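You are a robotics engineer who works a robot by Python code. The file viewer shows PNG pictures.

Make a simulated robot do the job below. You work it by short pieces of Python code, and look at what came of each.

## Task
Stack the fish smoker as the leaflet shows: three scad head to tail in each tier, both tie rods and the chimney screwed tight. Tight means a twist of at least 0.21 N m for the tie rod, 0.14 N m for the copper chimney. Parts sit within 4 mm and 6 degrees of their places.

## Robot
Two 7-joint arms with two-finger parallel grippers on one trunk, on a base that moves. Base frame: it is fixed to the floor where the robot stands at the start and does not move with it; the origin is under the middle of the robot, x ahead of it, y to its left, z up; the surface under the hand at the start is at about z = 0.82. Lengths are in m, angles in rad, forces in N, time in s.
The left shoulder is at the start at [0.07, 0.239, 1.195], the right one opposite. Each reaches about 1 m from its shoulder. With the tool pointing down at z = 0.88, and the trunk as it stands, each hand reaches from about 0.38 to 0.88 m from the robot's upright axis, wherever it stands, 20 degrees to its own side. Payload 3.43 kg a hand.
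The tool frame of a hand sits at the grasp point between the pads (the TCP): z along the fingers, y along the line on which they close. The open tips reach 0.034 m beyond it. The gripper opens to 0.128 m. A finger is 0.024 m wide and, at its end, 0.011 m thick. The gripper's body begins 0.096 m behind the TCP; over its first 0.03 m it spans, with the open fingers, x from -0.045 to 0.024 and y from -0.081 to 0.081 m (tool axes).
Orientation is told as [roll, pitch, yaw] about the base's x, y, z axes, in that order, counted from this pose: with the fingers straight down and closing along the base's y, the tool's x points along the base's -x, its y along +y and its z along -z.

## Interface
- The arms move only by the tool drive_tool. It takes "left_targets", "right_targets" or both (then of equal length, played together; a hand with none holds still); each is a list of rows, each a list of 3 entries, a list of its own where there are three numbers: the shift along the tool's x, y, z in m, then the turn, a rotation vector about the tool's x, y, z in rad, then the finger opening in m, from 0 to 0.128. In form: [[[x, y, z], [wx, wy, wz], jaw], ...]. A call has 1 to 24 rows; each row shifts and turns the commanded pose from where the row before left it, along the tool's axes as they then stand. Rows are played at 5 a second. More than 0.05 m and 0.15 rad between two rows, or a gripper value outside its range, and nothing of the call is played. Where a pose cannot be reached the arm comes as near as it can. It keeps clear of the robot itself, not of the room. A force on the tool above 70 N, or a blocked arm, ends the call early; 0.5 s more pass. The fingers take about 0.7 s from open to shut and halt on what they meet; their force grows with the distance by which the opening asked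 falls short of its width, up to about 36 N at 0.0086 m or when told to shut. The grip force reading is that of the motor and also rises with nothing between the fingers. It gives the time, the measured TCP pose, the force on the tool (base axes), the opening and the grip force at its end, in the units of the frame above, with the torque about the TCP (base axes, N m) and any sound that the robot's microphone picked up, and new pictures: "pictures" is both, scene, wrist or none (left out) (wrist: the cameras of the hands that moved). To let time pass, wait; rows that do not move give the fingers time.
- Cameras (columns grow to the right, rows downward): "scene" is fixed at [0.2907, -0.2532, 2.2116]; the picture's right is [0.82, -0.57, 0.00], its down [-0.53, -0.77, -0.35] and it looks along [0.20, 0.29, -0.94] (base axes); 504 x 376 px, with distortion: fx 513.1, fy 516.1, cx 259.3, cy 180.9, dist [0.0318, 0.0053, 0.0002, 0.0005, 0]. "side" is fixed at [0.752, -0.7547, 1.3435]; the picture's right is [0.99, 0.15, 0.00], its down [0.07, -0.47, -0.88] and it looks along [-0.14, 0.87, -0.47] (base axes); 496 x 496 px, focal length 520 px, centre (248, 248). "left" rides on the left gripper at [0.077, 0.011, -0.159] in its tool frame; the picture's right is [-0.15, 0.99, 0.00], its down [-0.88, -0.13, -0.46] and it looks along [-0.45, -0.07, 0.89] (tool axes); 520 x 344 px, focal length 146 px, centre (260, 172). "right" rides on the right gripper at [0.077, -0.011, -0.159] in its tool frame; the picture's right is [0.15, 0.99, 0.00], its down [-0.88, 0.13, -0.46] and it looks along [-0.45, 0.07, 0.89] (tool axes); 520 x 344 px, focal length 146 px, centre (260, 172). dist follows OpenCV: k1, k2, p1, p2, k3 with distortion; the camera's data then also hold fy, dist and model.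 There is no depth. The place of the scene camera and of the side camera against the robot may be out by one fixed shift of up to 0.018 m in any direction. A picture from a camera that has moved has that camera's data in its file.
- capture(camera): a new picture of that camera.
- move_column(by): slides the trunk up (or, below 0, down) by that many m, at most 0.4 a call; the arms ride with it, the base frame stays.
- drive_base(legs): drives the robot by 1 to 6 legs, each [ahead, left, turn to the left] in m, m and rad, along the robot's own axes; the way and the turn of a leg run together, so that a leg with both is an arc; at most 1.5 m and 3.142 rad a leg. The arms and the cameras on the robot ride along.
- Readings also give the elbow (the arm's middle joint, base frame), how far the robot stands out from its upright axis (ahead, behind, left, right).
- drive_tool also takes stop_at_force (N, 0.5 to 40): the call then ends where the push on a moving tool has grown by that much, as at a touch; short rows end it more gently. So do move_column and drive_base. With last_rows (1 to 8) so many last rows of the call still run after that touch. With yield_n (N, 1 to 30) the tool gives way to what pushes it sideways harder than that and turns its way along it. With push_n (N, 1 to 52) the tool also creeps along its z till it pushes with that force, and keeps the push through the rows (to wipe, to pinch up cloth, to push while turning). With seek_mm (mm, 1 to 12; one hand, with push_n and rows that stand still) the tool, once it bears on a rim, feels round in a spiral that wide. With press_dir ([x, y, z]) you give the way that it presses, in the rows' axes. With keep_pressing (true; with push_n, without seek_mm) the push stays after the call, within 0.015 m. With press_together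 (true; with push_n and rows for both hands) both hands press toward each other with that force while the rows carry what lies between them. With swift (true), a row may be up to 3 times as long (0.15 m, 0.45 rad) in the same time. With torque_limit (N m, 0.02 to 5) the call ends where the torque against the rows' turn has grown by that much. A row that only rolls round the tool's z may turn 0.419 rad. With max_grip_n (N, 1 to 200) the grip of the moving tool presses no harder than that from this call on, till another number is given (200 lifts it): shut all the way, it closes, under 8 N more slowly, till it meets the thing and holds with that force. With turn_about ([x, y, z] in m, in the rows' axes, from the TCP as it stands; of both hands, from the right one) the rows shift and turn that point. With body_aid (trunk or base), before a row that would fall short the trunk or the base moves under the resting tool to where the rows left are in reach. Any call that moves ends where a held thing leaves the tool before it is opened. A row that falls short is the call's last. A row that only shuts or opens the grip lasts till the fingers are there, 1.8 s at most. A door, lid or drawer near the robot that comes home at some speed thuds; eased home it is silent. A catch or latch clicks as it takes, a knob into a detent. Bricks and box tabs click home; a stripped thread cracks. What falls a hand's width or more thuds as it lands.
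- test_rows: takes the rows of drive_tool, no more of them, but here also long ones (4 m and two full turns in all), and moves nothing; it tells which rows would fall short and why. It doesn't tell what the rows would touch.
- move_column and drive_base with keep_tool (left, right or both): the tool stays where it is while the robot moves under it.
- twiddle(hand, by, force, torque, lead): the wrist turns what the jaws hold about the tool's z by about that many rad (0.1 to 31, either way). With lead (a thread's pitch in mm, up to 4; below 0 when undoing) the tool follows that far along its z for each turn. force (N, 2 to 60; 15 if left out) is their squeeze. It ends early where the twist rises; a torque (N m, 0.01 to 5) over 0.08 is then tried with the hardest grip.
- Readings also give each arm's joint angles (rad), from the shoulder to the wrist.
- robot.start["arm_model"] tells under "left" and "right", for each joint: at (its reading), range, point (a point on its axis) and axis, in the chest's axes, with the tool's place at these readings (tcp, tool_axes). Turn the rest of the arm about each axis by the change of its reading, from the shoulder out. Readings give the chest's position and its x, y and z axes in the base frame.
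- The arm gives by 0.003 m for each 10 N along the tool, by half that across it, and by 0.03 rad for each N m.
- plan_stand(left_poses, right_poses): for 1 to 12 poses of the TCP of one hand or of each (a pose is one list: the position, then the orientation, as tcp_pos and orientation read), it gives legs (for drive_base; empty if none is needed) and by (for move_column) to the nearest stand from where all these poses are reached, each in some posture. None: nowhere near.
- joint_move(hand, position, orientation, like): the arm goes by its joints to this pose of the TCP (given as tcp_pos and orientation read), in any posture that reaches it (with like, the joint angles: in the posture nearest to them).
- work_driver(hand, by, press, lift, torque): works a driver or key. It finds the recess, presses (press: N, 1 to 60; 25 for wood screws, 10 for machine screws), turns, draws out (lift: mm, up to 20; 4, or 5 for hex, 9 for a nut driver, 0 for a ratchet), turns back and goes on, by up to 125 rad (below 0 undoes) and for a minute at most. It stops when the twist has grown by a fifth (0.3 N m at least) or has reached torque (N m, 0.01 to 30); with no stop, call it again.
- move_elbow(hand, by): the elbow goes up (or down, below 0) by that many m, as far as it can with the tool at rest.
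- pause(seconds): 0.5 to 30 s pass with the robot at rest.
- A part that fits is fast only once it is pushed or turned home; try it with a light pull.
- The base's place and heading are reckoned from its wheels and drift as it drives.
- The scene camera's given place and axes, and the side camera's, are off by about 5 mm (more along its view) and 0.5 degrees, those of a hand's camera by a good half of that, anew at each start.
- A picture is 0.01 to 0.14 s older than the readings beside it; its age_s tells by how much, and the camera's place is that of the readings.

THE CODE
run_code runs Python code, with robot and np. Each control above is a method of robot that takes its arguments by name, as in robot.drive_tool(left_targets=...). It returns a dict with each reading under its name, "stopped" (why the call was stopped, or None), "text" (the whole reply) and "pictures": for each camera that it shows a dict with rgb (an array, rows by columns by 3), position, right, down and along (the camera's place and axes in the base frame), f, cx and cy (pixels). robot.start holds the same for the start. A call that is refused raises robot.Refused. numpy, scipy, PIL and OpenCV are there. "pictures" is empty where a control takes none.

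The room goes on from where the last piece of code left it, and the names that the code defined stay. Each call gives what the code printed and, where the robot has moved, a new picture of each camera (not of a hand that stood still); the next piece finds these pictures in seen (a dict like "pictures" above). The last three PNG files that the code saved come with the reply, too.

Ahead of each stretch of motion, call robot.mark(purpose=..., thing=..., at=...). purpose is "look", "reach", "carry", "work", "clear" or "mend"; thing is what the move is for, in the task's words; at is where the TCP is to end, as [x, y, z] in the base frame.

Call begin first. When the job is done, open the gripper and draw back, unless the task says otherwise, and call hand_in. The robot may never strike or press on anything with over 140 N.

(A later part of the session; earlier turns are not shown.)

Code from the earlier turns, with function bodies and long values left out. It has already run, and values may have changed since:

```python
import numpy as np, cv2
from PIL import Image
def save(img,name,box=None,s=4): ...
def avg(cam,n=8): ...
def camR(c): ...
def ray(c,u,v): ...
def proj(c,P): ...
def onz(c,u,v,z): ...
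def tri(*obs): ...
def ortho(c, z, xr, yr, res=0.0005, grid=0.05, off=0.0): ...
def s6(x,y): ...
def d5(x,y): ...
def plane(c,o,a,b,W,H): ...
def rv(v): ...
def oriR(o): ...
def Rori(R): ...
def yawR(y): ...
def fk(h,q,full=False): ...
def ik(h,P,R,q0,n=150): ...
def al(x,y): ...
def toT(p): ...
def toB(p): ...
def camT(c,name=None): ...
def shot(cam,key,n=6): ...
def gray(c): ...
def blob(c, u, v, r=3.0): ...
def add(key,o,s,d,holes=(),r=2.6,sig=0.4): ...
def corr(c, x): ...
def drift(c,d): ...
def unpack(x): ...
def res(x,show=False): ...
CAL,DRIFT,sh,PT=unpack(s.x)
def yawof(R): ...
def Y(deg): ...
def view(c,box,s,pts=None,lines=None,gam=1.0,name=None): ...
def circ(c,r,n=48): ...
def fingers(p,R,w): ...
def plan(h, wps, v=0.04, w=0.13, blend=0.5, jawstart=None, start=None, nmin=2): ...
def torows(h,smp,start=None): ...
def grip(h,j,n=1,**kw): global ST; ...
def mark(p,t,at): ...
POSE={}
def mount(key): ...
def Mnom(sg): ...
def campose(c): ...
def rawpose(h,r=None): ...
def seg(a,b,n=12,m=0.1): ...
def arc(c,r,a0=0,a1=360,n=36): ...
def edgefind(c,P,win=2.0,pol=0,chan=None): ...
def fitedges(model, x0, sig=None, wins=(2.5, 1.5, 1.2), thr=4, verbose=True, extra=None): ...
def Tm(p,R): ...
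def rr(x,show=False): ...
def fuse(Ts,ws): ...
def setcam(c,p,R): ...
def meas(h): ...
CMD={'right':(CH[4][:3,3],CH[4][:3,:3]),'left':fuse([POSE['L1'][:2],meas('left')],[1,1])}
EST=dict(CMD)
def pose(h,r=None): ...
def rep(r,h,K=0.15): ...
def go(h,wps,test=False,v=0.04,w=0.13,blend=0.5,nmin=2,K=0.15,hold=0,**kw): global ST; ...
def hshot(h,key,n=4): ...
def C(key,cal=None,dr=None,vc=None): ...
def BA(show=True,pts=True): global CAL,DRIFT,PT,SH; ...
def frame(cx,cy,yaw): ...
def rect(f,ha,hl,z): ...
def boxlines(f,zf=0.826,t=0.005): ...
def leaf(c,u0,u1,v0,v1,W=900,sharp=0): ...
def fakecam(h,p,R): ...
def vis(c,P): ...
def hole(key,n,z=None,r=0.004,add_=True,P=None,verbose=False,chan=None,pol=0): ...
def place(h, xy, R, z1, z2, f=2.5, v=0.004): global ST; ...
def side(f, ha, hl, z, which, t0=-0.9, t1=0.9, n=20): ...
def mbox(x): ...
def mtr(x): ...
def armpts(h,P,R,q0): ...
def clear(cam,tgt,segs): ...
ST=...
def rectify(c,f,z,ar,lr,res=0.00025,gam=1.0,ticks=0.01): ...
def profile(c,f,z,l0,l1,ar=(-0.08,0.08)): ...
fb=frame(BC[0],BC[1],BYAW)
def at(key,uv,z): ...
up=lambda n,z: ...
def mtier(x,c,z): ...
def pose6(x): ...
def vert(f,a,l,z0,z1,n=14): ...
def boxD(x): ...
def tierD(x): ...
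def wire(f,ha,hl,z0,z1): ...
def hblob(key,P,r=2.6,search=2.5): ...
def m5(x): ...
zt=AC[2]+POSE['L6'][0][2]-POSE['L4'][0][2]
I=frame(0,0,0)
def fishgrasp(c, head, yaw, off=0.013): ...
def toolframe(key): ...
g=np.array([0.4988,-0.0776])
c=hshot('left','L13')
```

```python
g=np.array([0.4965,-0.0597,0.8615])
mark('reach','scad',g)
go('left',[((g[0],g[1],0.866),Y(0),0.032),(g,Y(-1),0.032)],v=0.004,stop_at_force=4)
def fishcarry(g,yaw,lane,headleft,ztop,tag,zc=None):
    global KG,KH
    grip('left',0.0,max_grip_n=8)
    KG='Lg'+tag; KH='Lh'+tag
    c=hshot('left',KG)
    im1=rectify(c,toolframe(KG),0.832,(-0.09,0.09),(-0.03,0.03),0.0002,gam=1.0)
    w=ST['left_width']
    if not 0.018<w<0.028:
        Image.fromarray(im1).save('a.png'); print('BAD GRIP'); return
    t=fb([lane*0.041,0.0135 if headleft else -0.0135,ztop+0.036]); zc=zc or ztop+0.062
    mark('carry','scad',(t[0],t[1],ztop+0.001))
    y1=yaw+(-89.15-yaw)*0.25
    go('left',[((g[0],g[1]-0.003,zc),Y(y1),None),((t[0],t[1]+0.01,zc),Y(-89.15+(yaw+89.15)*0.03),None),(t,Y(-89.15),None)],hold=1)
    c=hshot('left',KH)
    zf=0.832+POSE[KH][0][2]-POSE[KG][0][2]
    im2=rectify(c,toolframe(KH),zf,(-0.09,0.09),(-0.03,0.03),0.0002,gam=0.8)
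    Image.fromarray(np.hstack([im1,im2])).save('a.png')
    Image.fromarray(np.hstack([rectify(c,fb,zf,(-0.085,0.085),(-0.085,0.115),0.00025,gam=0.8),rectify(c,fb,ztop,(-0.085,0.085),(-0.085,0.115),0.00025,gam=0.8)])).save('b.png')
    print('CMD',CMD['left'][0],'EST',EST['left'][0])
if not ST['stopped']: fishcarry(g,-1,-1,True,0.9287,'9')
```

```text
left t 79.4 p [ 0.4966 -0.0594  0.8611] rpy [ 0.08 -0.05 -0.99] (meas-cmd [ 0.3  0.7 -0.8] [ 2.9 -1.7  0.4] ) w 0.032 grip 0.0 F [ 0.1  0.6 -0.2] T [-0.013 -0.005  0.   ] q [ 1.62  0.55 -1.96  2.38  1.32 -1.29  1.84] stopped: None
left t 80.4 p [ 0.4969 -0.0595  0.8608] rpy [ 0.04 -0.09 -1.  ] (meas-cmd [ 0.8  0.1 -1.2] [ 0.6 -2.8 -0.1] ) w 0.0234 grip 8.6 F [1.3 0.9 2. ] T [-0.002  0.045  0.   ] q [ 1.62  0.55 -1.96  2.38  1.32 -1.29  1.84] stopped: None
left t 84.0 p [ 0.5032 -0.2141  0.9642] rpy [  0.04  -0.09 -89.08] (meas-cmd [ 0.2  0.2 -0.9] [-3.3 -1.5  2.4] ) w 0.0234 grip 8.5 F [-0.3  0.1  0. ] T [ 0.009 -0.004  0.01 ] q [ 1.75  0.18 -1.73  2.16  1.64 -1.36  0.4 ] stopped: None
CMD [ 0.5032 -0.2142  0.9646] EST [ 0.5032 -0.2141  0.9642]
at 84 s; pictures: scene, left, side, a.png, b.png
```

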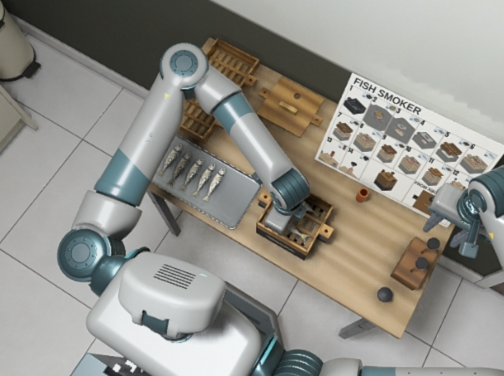

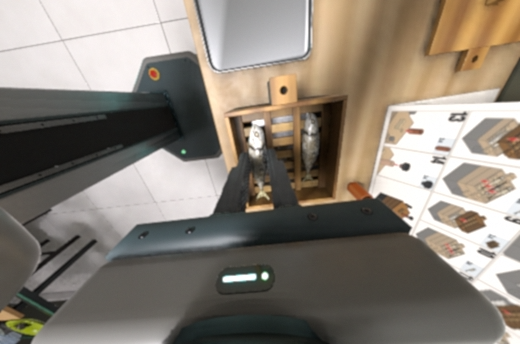

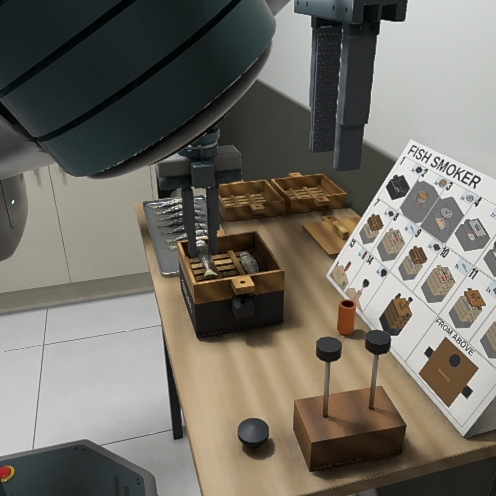

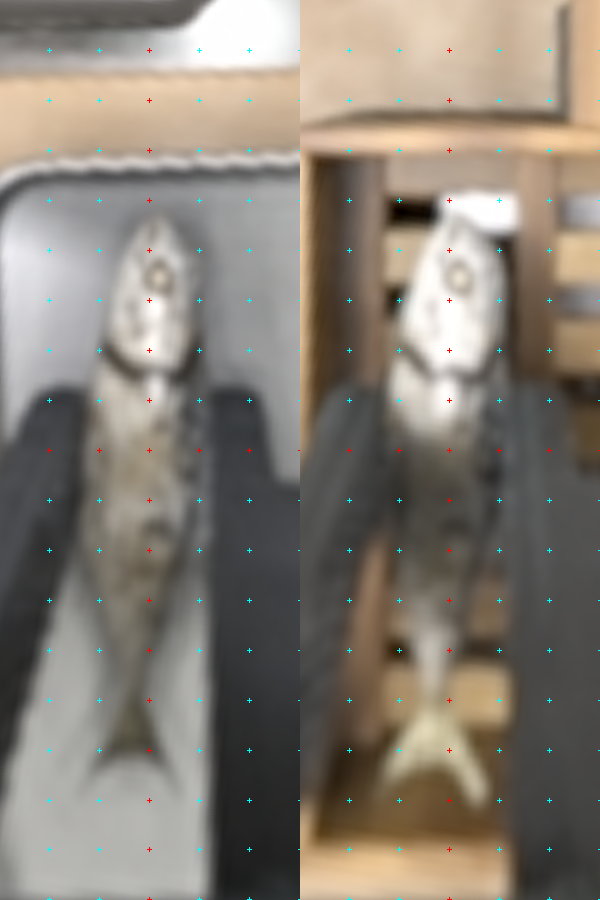

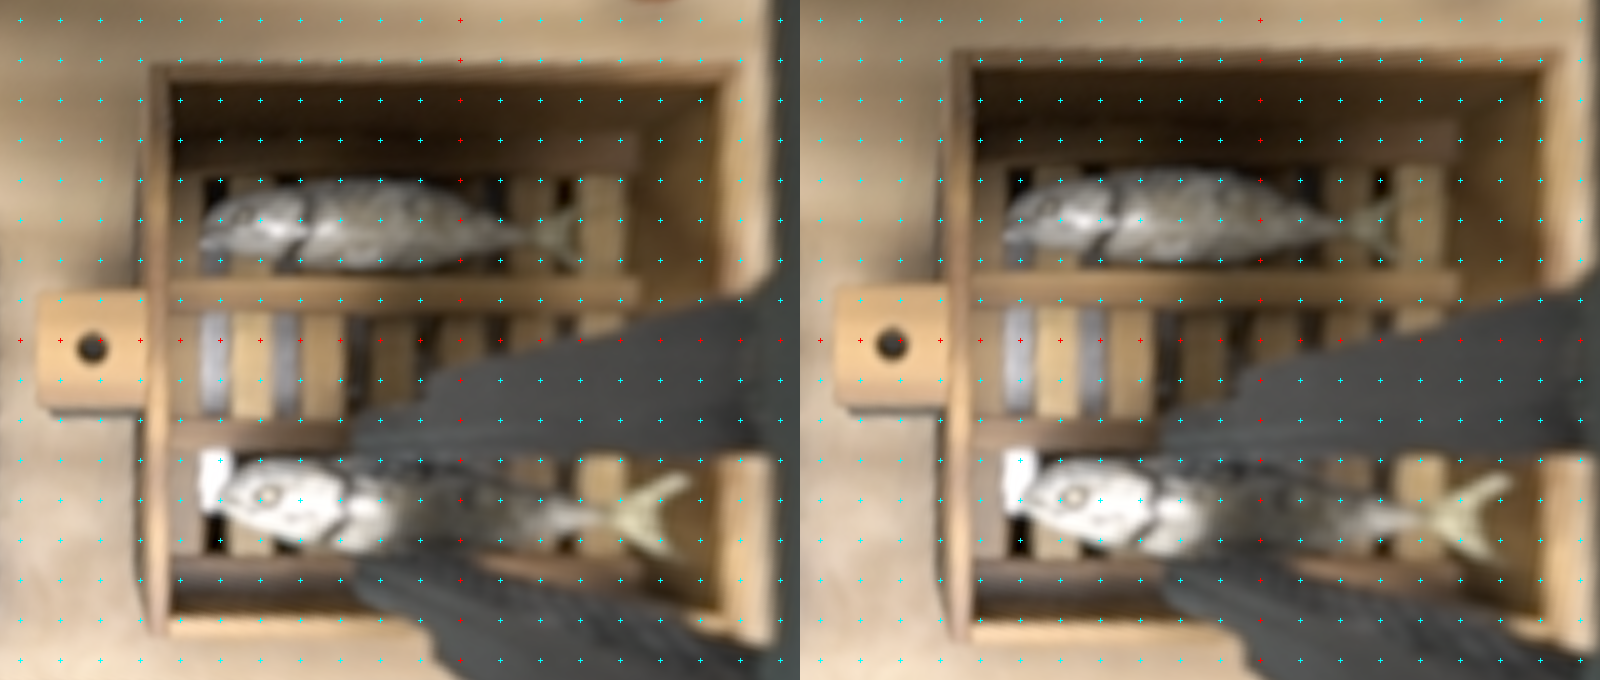

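```python
def fishplace(xy,yaw,ztop):
    mark('carry','scad',(xy[0],xy[1],ztop+0.001))
    r=place('left',xy,Y(yaw),ztop+0.014,ztop-0.002,v=0.006,f=2.5)
    z=CMD['left'][0][2]
    if z>ztop+0.004: print('STOPPED HIGH'); return False
    mark('clear','scad',(xy[0],xy[1],ztop+0.066))
    grip('left',0.028); return True
Image.fromarray(np.vstack([rectify(C('L11'),I,0.832,(0.455,0.60),(0.0,0.31),0.00022),rectify(C('L7'),I,0.832,(0.455,0.60),(0.0,0.31),0.00022)])).save('a.png')
ok=fishplace((0.5033,-0.2162),-87.4,0.9287)
if ok:
    g=np.array([0.539,0.027])
    mark('reach','scad',(g[0],g[1],0.8615))
    go('left',[((0.5033,-0.2162,0.995),Y(-87.4),0.028),((g[0],g[1]-0.02,0.99),Y(-6),0.030),((g[0],g[1],0.892),Y(2),0.031)])
    c=hshot('left','L14'); shot('scene','S10',6)
    Image.fromarray(np.hstack([rectify(c,toolframe('L14'),0.832,(-0.06,0.09),(-0.06,0.04),0.0002,gam=1.2),rectify(C('S10'),fb,0.900,(-0.075,0.075),(-0.085,0.085),0.0002)])).save('b.png')
```

```text
left t 86.5 p [ 0.5039 -0.2159  0.9301] rpy [ -0.03   0.01 -87.51] (meas-cmd [0.6 0.3 3.4] [ 0.2  0.5 -2. ] ) w 0.0234 grip 8.3 F [-1.4 -0.2 -0.3] T [-0.007 -0.041  0.04 ] q [ 1.7   0.17 -1.78  2.15  1.57 -1.35  0.44] stopped: stopped in row 8 (left hand): the force on the tool changed by as much as was asked; the commanded pose now lies on the row's line, as far along as the tool got
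   ["stopped in row 8 (left hand): the force on the tool changed by as much as was asked; the commanded pose now lies on the row's line, as far along as the tool got"]
left t 87.0 p [ 0.5029 -0.2159  0.9301] rpy [ -0.05   0.05 -87.46] (meas-cmd [-1.1  0.4  0.1] [ 1.6  1.7 -1.6] ) w 0.028 grip 0.0 F [ 0.3 -0.5  0.4] T [-0.017 -0.014 -0.01 ] q [ 1.7   0.17 -1.78  2.15  1.57 -1.35  0.44] stopped: None
left t 91.2 p [0.5383 0.0271 0.8917] rpy [-0.07 -0.07  1.99] (meas-cmd [-1.4  0.1 -0.7] [-2.4 -2.6 -0.2] ) w 0.0314 grip 0.0 F [-0.1 -0.3 -0.4] T [0.008 0.018 0.02 ] q [ 1.7   0.81 -1.95  2.34  1.43 -1.3   1.56] stopped: None
at 91 s; pictures: scene, left, side, a.png, b.png
```

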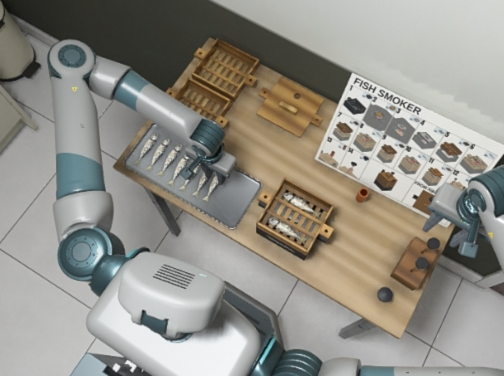

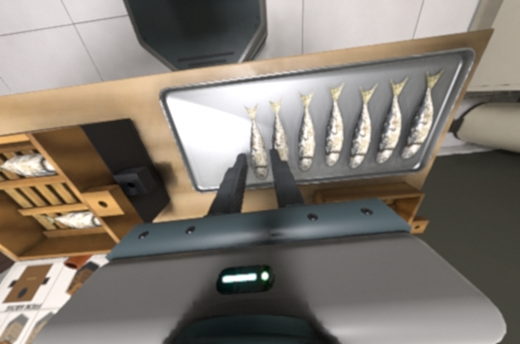

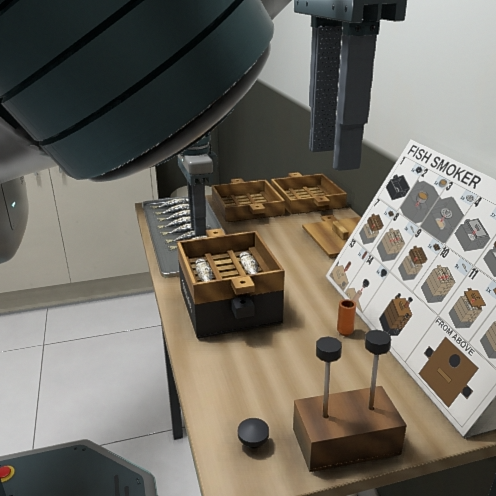

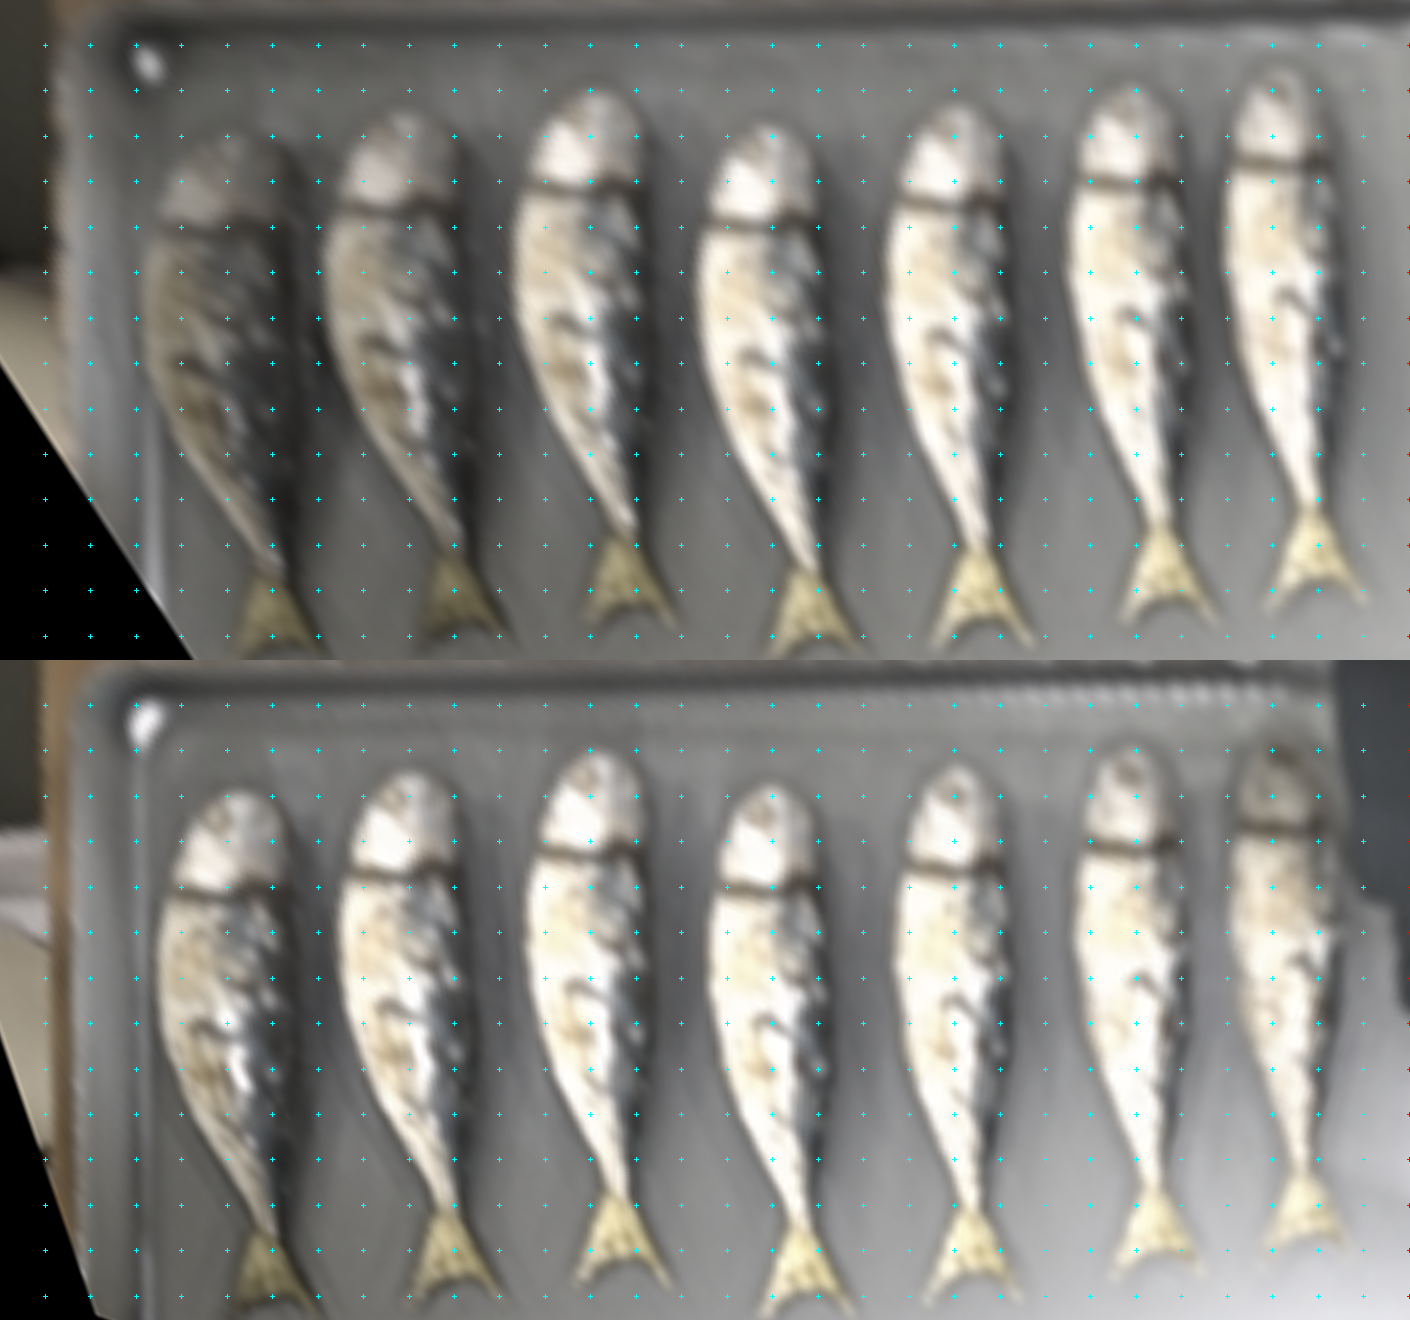

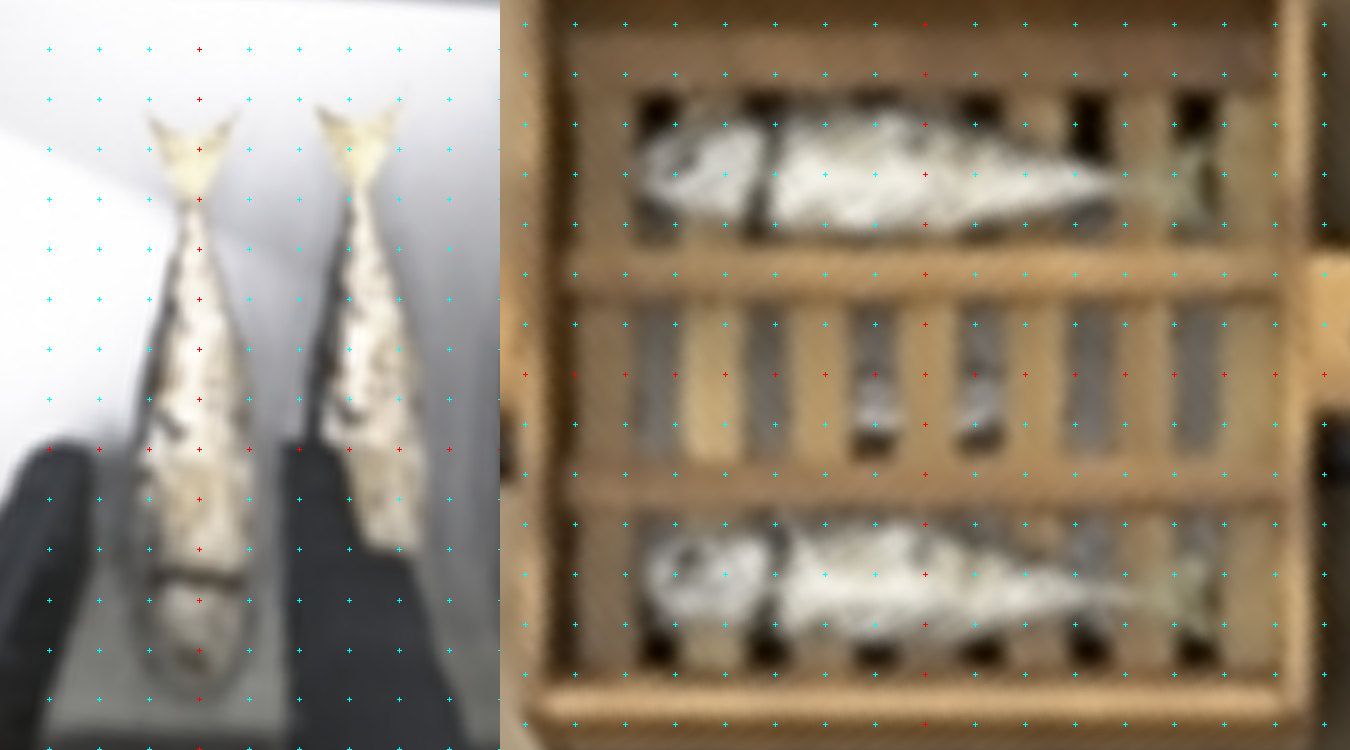

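```python
g=np.array([0.5435,0.0243,0.8618])
mark('reach','scad',g)
go('left',[((g[0],g[1],0.879),Y(2),0.027),(g,Y(2),0.027)],v=0.008,stop_at_force=4)
if not ST['stopped']: fishcarry(g,2,0,False,0.9287,'7')
else:
    c=hshot('left','tmp'); Image.fromarray(rectify(c,toolframe('tmp'),0.832,(-0.06,0.09),(-0.06,0.04),0.0002)).save('a.png')
```

```text
left t 93.6 p [0.5437 0.0244 0.8621] rpy [-0.02  0.03  2.01] (meas-cmd [0.4 0.3 0.6] [-0.8  1.1  0.3] ) w 0.0288 grip 0.1 F [-0.  -0.3 -1. ] T [ 0.005 -0.013  0.01 ] q [ 1.64  0.79 -1.97  2.3   1.37 -1.28  1.56] stopped: None
left t 94.4 p [0.5437 0.0247 0.8623] rpy [-0.02  0.08  2.01] (meas-cmd [0.4 0.7 0.9] [-0.5  2.5  0.3] ) w 0.0233 grip 9.2 F [ 0.8 -0.4  2. ] T [ 0.008 -0.058 -0.01 ] q [ 1.64  0.79 -1.96  2.3   1.38 -1.28  1.56] stopped: None
left t 98.1 p [ 0.5446 -0.2401  0.9645] rpy [  0.07  -0.06 -89.19] (meas-cmd [ 0.1  1.  -0.4] [-2.2 -2.6 -1.3] ) w 0.0233 grip 9.1 F [ 0.1 -0.1 -0.1] T [0.026 0.01  0.01 ] q [ 1.76  0.14 -1.73  2.    1.68 -1.37  0.27] stopped: None
CMD [ 0.5445 -0.2404  0.9646] EST [ 0.5446 -0.2401  0.9645]
at 98 s; pictures: scene, left, side, a.png, b.png
```

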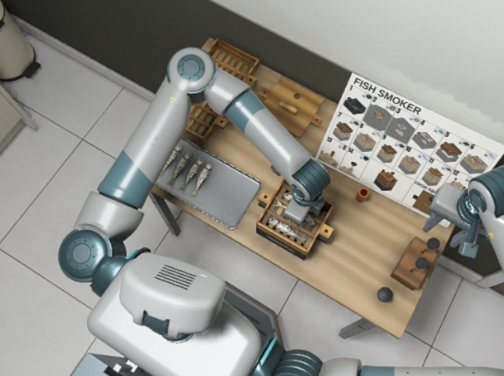

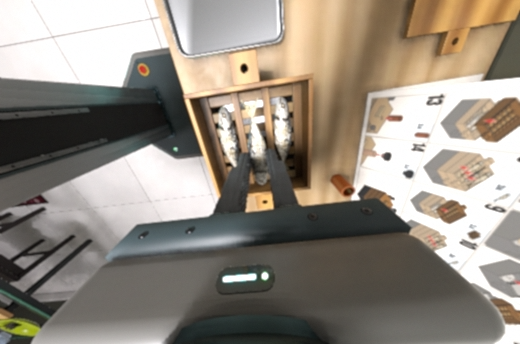

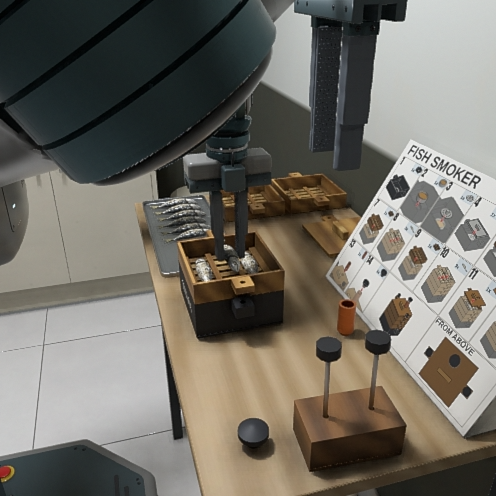

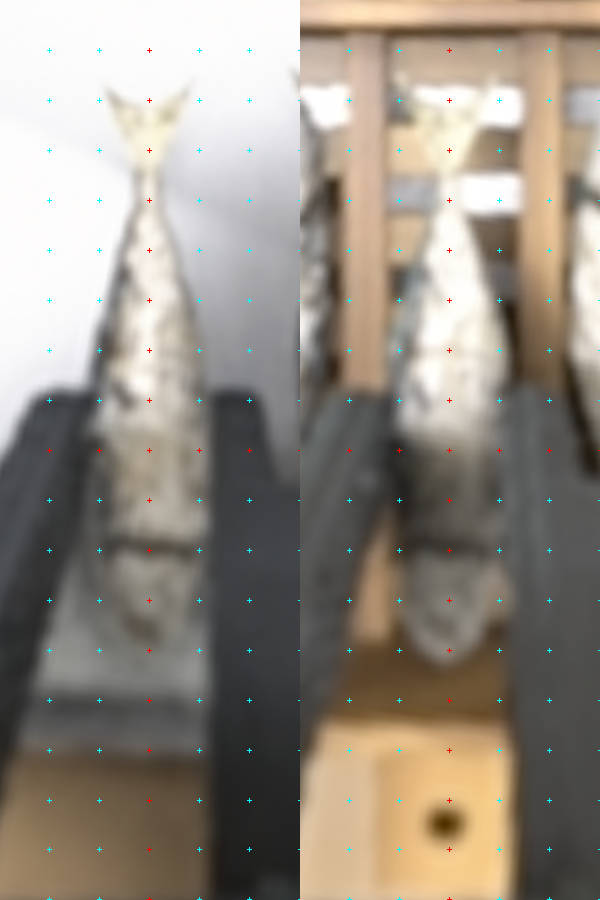

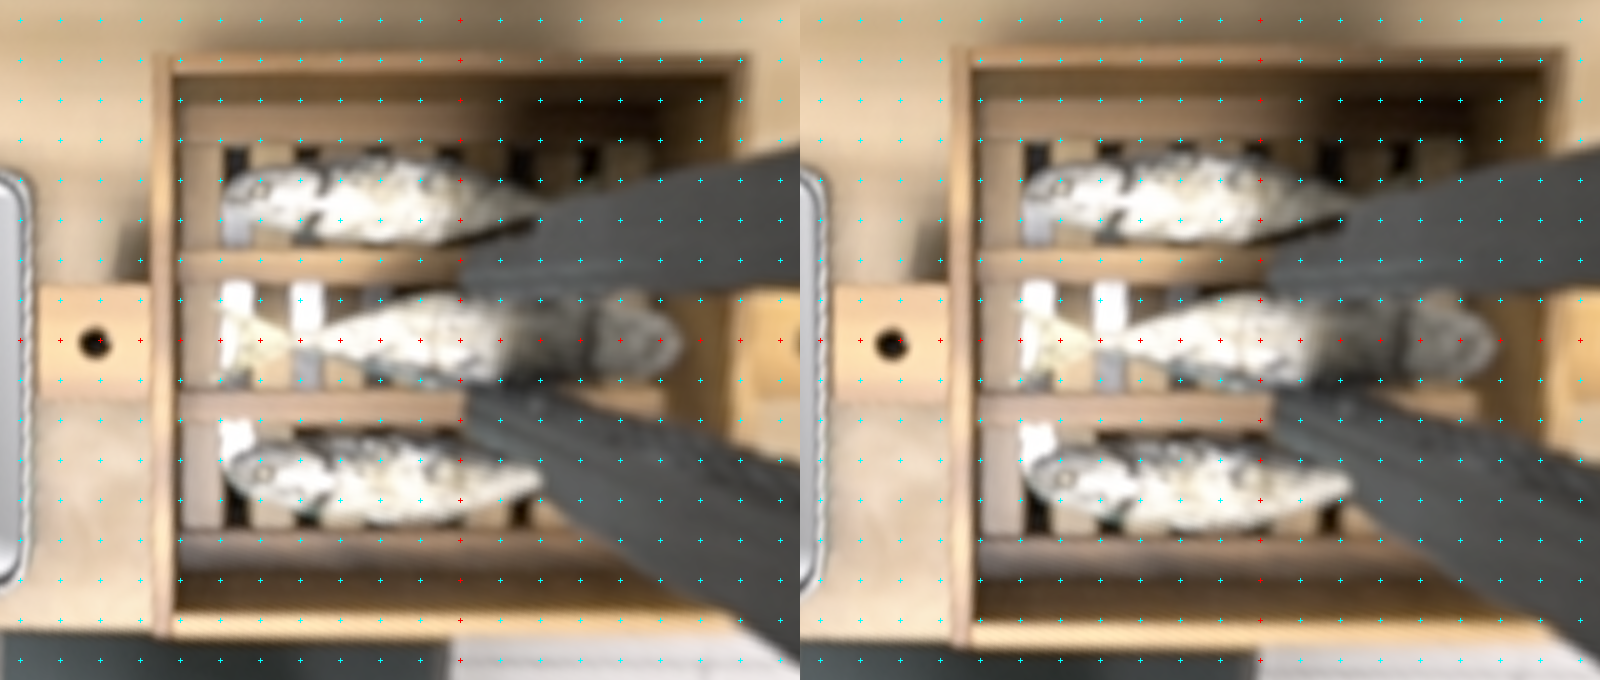

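```python
ok=fishplace((0.5444,-0.2423),-89.15,0.9287)
if ok:
    BCn=(PT['BLh']+PT['BRh'])/2; d=PT['BLh']-PT['BRh']; byw=np.arctan2(-d[0],d[1]); print(BCn,np.degrees(byw))
    fB=frame(BCn[0],BCn[1],byw); g=fB([-0.0712,0,0.93]); Rg=Y(-90+np.degrees(byw))
    mark('reach','second tier',(g[0],g[1],0.874))
    go('left',[((0.5444,-0.2423,0.995),Y(-89.15),0.028),((g[0]-0.005,g[1]-0.03,0.985),Rg,0.024),(g,Rg,0.023)])
    c=hshot('left','L15'); shot('scene','S11',8); shot('side','D13',8)
    Image.fromarray(rectify(c,fB,0.8637,(-0.1,0.1),(-0.115,0.115),0.00022)).save('a.png')
    Image.fromarray(rectify(C('S11'),fb,0.901,(-0.085,0.085),(-0.085,0.085),0.0002)).save('b.png')
    view(C('D13'),(175,215,295,345),8,gam=0.65,name='c.png',lines=wire(fb,0.0737,0.077,0.892,0.9287))
```

```text
left t 100.5 p [ 0.5452 -0.2425  0.9292] rpy [  0.03  -0.   -89.12] (meas-cmd [ 0.8 -0.2  2.5] [-0.  -0.5  0.4] ) w 0.0233 grip 9.5 F [-0.3 -1.   0.7] T [0.008 0.018 0.   ] q [ 1.7   0.13 -1.77  1.99  1.61 -1.35  0.29] stopped: stopped in row 8 (left hand): the force on the tool changed by as much as was asked; the commanded pose now lies on the row's line, as far along as the tool got
   ["stopped in row 8 (left hand): the force on the tool changed by as much as was asked; the commanded pose now lies on the row's line, as far along as the tool got"]
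left t 100.8 p [ 0.5441 -0.2424  0.9295] rpy [  0.04   0.03 -89.11] (meas-cmd [-0.8 -0.2  0.7] [ 1.  -1.1  1.3] ) w 0.0283 grip 0.0 F [ 0.4 -0.3  0.6] T [ 0.003  0.031 -0.03 ] q [ 1.7   0.13 -1.77  1.99  1.61 -1.35  0.29] stopped: None
[0.6938 0.1987 0.8639] 0.1825333656647093
left t 105.5 p [0.6219 0.1982 0.93  ] rpy [ -0.01  -0.03 -89.81] (meas-cmd [-1.5 -0.6  0. ] [-1.   0.5  0.2] ) w 0.023 grip 0.1 F [-0.7  1.2 -0.1] T [ 0.031 -0.003  0.   ] q [ 1.69  1.13 -1.8   2.02  1.56 -1.44 -0.68] stopped: None
at 106 s; pictures: scene, left, side, a.png, b.png, c.png
```

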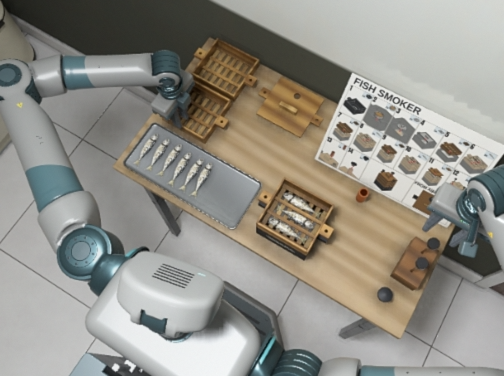

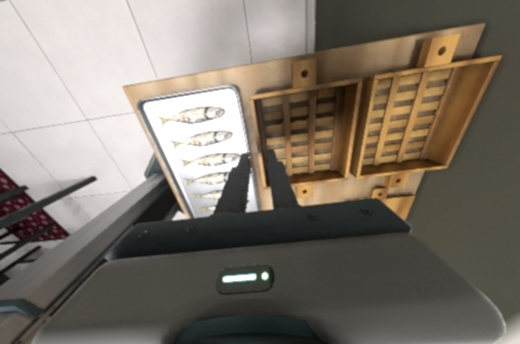

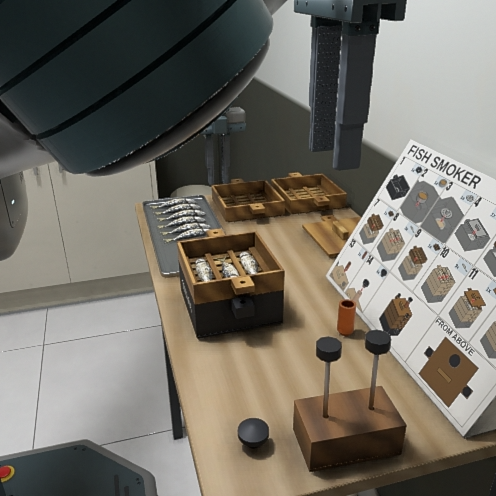

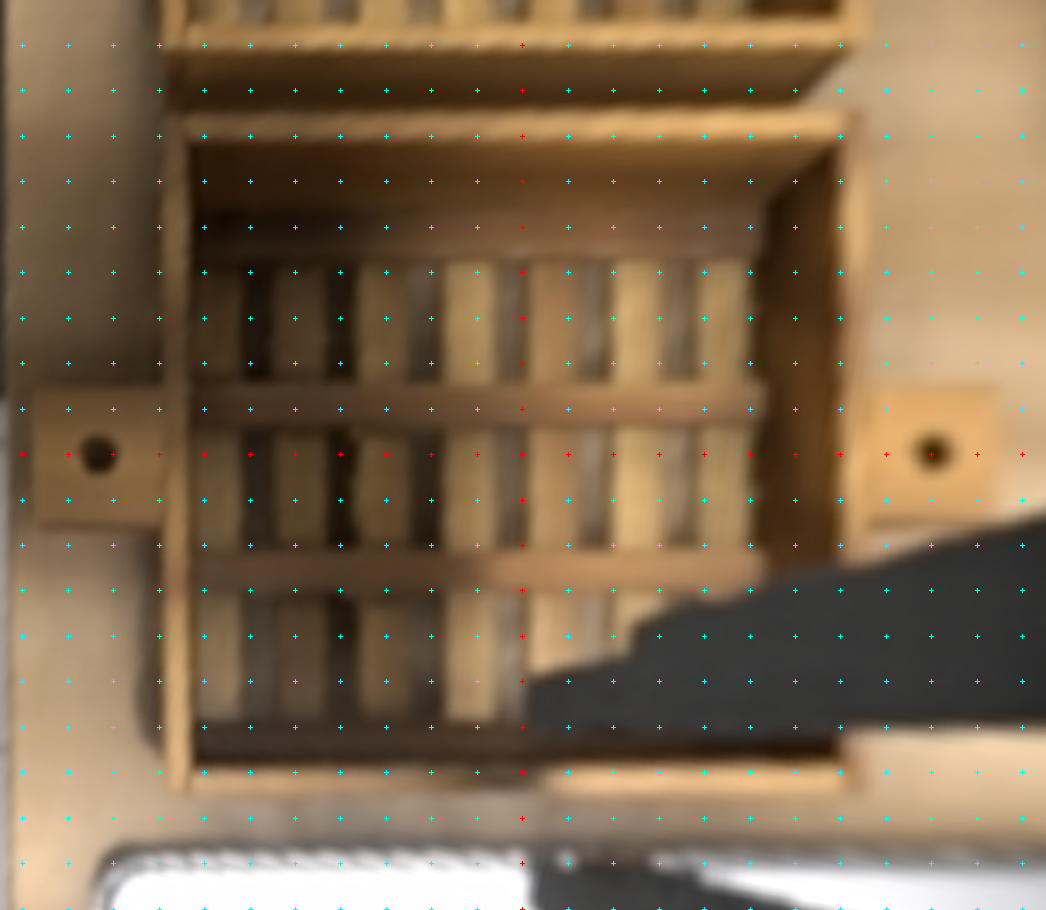

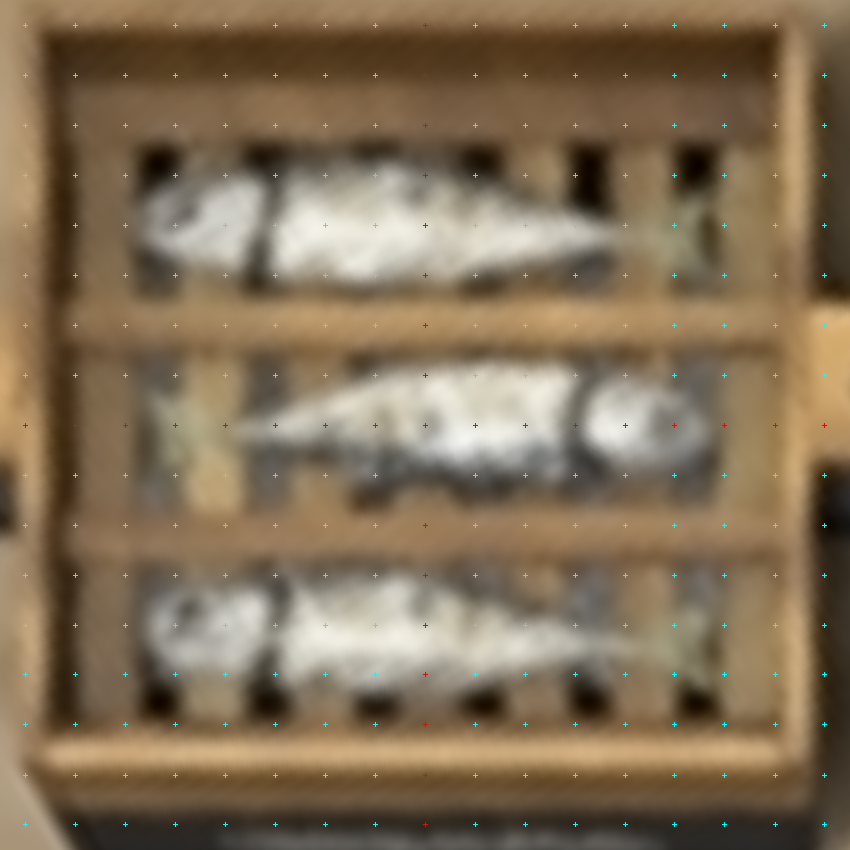

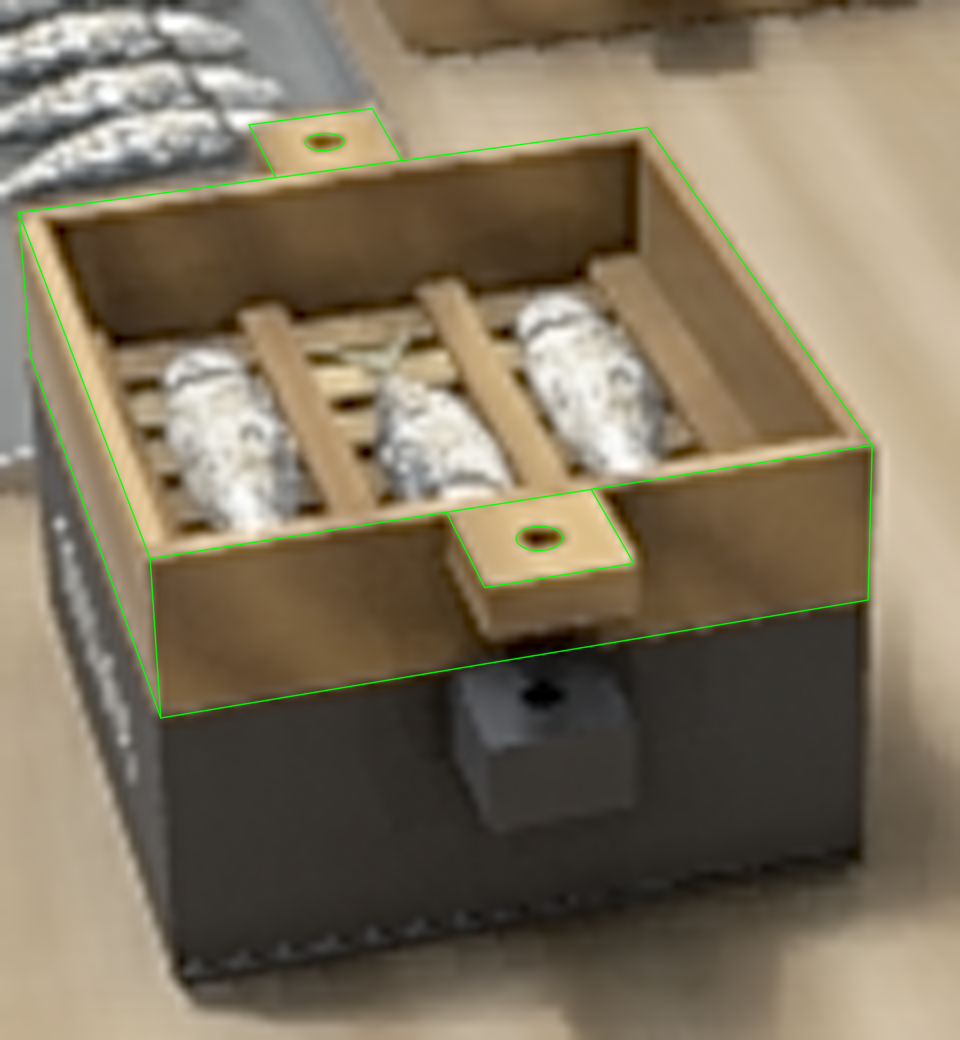

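```python
def tiercarry(g,Rg,zstack,name,tag,via):
    global KG,KH,zt
    KG='Lg'+tag; KH='Lh'+tag
    mark('reach',name,g)
    go('left',[(g,Rg,0.020)],v=0.022)
    grip('left',0.0,max_grip_n=200)
    hshot('left',KG)
    if not 0.003<ST['left_width']<0.006: print('BAD GRIP'); return
    zl=zstack+0.0483   # TCP height when seated
    t=np.array([0.4712,-0.2285,zl+0.016])
    mark('carry',name,(t[0],t[1],zl))
    go('left',[(p,None,None) for p in via]+[((t[0]+0.003,t[1]+0.008,zl+0.04),Y(-89.2),None),(t,Y(-89.2),None)],v=0.035,hold=1)
    c=hshot('left',KH); zt=0.8639+POSE[KH][0][2]-POSE[KG][0][2]-0.0008
    stackcheck(tag,zt,zstack)
def stackcheck(tag,zt,zstack,h=0.037):
    shot('side','D'+tag,12); shot('scene','S'+tag,8); c=C(KH)
    for k,n in (('D'+tag,'bLh'),('D'+tag,'bRh'),('S'+tag,'bRh')):
        e=(at(k,hblob(k,up(n,zt),r=3.2 if k[0]=='D' else 2.4),zt)-up(n,zt))*1000
        dd=up(n,zt)-C(k)['position']
        print(k,n,e.round(2),'a (if l=0): %.2f'%(e[0]-e[1]*dd[0]/dd[1]) if k[0]=='D' else '')
    view(C('D'+tag),(172,165,298,345),8,gam=0.65,name='a.png',lines=wire(fb,0.0737,0.077,zt-h,zt))
    Image.fromarray(np.hstack([rectify(c,fb,zt,(-0.035,0.025),(0.065,0.125),0.0001),rectify(c,fb,zstack,(-0.035,0.025),(0.065,0.125),0.0001)])).save('b.png')
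    print('zt',zt,'CMD',CMD['left'][0],yawof(CMD['left'][1]))
g=fB([-0.0712,0.0007,0.874])
tiercarry(g,Rg,0.9287,'second tier','B',[(g[0]-0.002,g[1]-0.002,0.95),(g[0]-0.06,g[1]-0.16,1.017)])
```

```text
left t 106.9 p [0.6228 0.1991 0.8736] rpy [  0.01   0.1  -89.81] (meas-cmd [ 0.4 -0.2 -0.7] [ 3.3 -0.4  0.3] ) w 0.0205 grip 0.0 F [-0.1 -0.2 -0.3] T [ 0.009 -0.004 -0.02 ] q [ 1.58  1.12 -1.82  1.99  1.47 -1.35 -0.68] stopped: None
left t 107.4 p [0.623  0.1993 0.8738] rpy [  0.01   0.13 -89.8 ] (meas-cmd [ 0.5  0.3 -0.1] [ 3.5 -0.4  0.6] ) w 0.0041 grip 35.8 F [ 0.4 -0.7  0.9] T [ 0.013  0.005 -0.02 ] q [ 1.58  1.12 -1.82  1.99  1.47 -1.35 -0.68] stopped: None
left t 109.3 p [0.5906 0.1188 0.985 ] rpy [  0.19   0.22 -89.69] (meas-cmd [119.4 347.3  -8. ] [ 4.  -3.3 -8.5] ) w 0.0 grip 25.4 F [-0.1  0.7 -0.3] T [-0.021 -0.024 -0.01 ] q [ 1.76  1.02 -1.72  2.18  1.65 -1.52 -0.42] stopped: stopped in row 8 (left hand): the held thing left the tool; the commanded pose is now the measured one
   ['stopped in row 8 (left hand): the held thing left the tool; the commanded pose is now the measured one']
DB bLh [ 1.85 -7.14  0.  ] a (if l=0): 3.27
DB bRh [-3.08 -2.51  0.  ] a (if l=0): -2.43
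SB bRh [7.37 3.31 0.  ] 
zt 0.9743160308152312 CMD [0.5906 0.1188 0.985 ] [  0.194    0.2248 -89.6882]
at 109 s; pictures: scene, left, side, a.png, b.png
```

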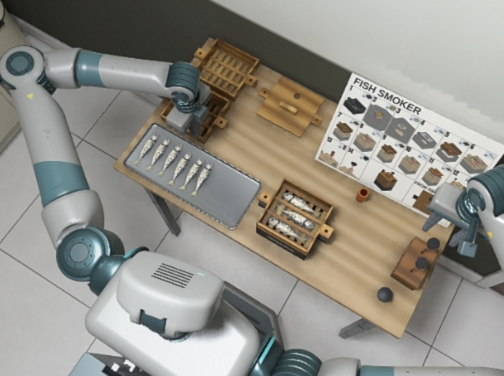

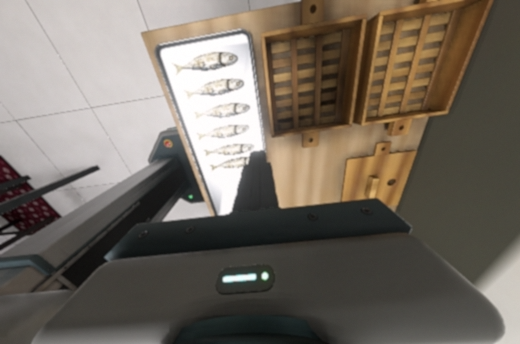

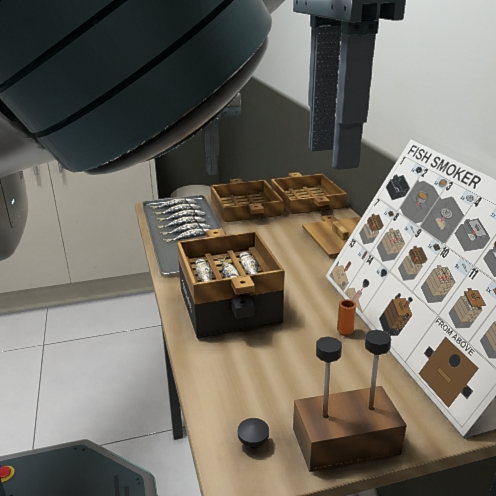

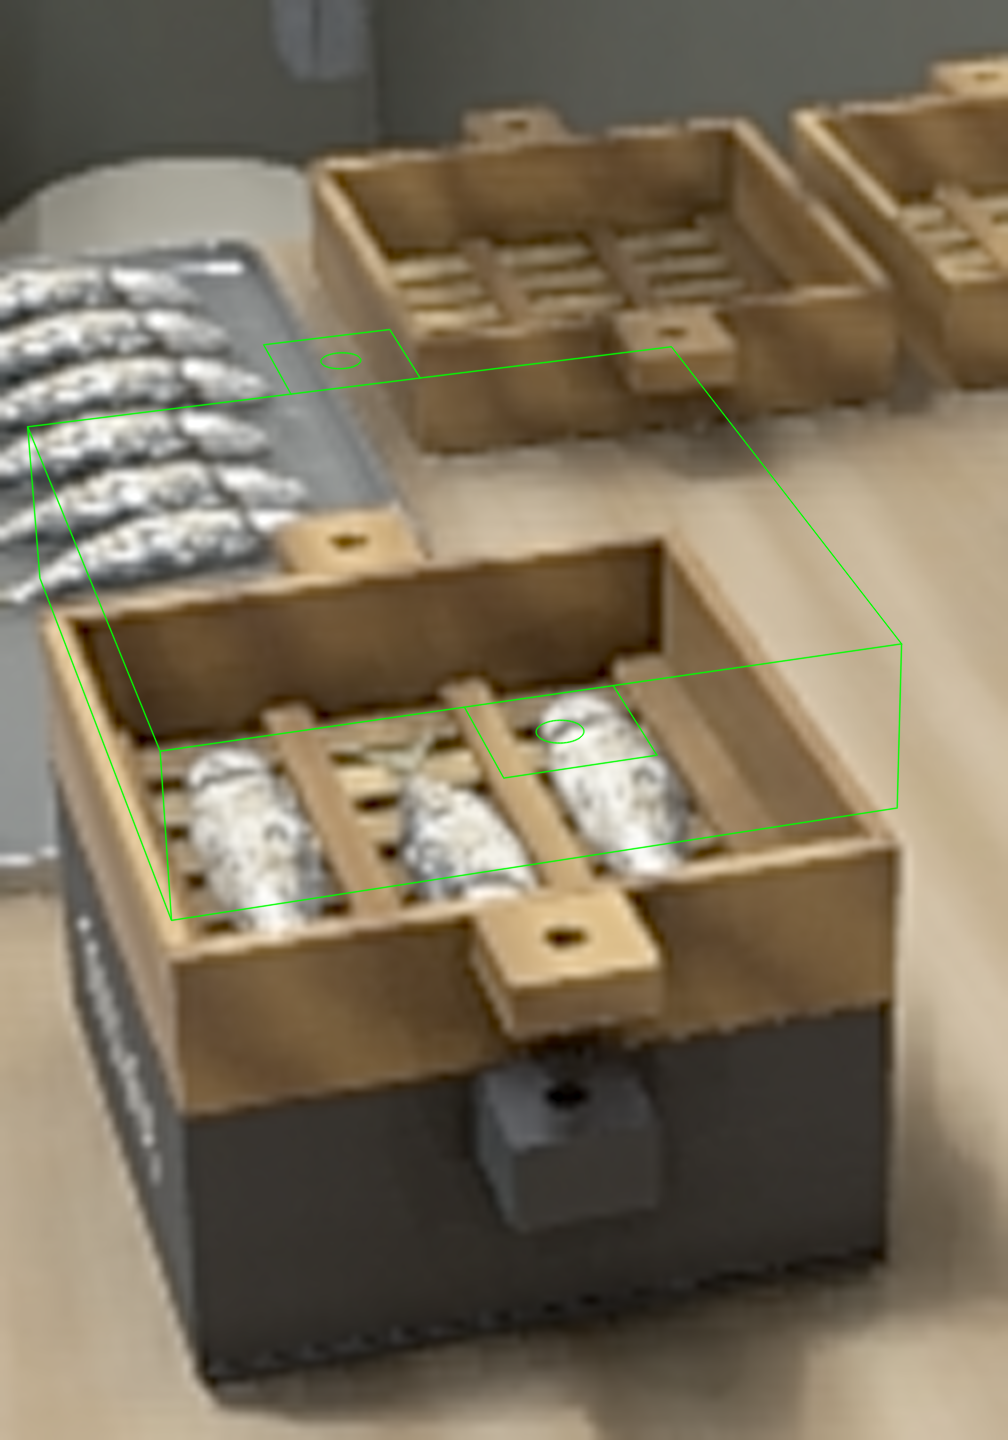

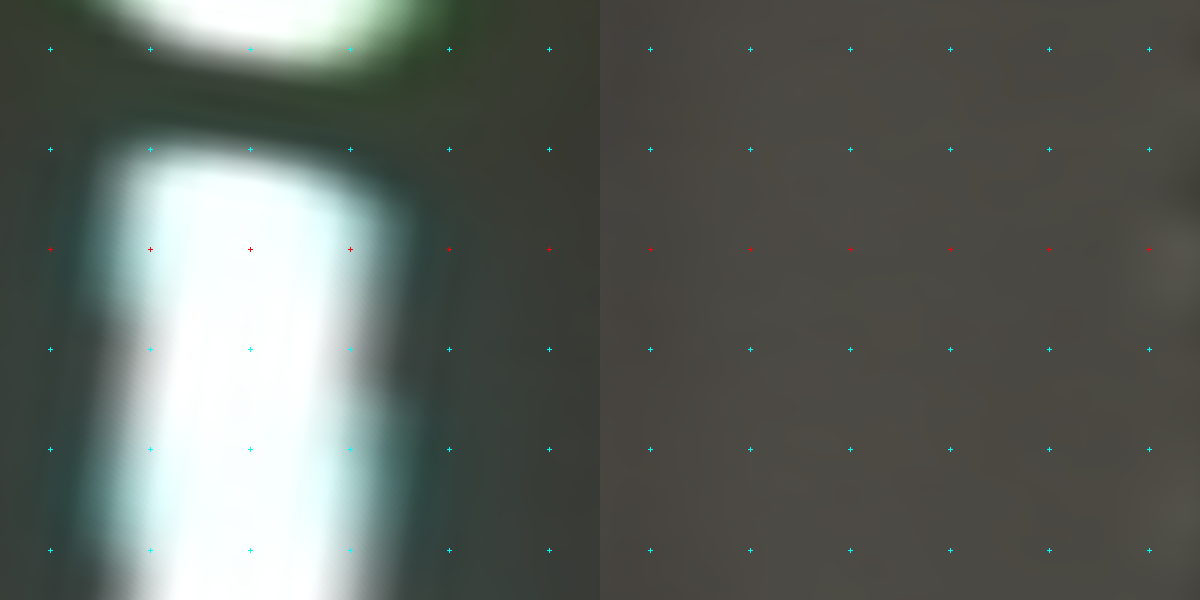

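```python
print(ST['text'])
c=C('LhB')
a=rectify(C('LgB'),fB,0.8637,(-0.11,0.11),(-0.125,0.125),0.00035); b=rectify(c,fB,0.8637,(-0.11,0.11),(-0.125,0.125),0.00035)
a2=rectify(C('S5'),fB,0.8637,(-0.11,0.11),(-0.125,0.125),0.00035); b2=rectify(C('SB'),fB,0.8637,(-0.11,0.11),(-0.125,0.125),0.00035)
Image.fromarray(np.vstack([np.hstack([a,b]),np.hstack([a2,b2])])).save('a.png')
view(C('LgB'),(150,30,450,230),5,name='b.png',gam=0.8)
Image.fromarray(np.vstack([view(C(k),(190,165,360,230),8,gam=0.7) for k in ('D13','DB')])).save('c.png')
```

```text
time_s: 109.3
left_tcp_pos: [0.4953, 0.344, 0.9857]
left_orientation: [0.004, 0.004, -1.155]
left_contact_force: [-0.4, 0.6, -0.3]
left_torque: [-0.01, -0.03, -0.01]
left_width: 0.0
left_finger_force: 25.4
left_joint angles: [1.761, 1.023, -1.724, 2.176, 1.651, -1.525, -0.421]
left_elbow: [0.2205, 0.5414, 1.2363]
right_tcp_pos: [0.7466, -0.2498, 1.2215]
right_orientation: [0.001, -0.002, 0.411]
right_contact_force: [0.3, 0.3, 0.5]
right_torque: [0.01, -0.06, -0.01]
right_width: 0.0497
right_finger_force: 0.2
right_joint angles: [2.201, 1.028, -1.649, 1.911, -1.1, 1.883, -2.196]
right_elbow: [0.6519, -0.5528, 1.3399]
left joints allow a turn about the tool's z of: [2.443, -3.316]
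trunk travel left (down, up): [-0.674, 0.266]
robot x, y, heading: [0.1621, -0.1252, 0.408]
stands out: [0.556, 0.299, 0.662, 0.663]
chest position: [0.1669, -0.1214, 1.1936]
chest axes: [[0.9174, 0.3979, -0.0033], [-0.3979, 0.9174, -0.0011], [0.0026, 0.0023, 1.0]]
stopped in row 8 (left hand): the held thing left the tool; the commanded pose is now the measured one
at 109 s; pictures: a.png, b.png, c.png
```

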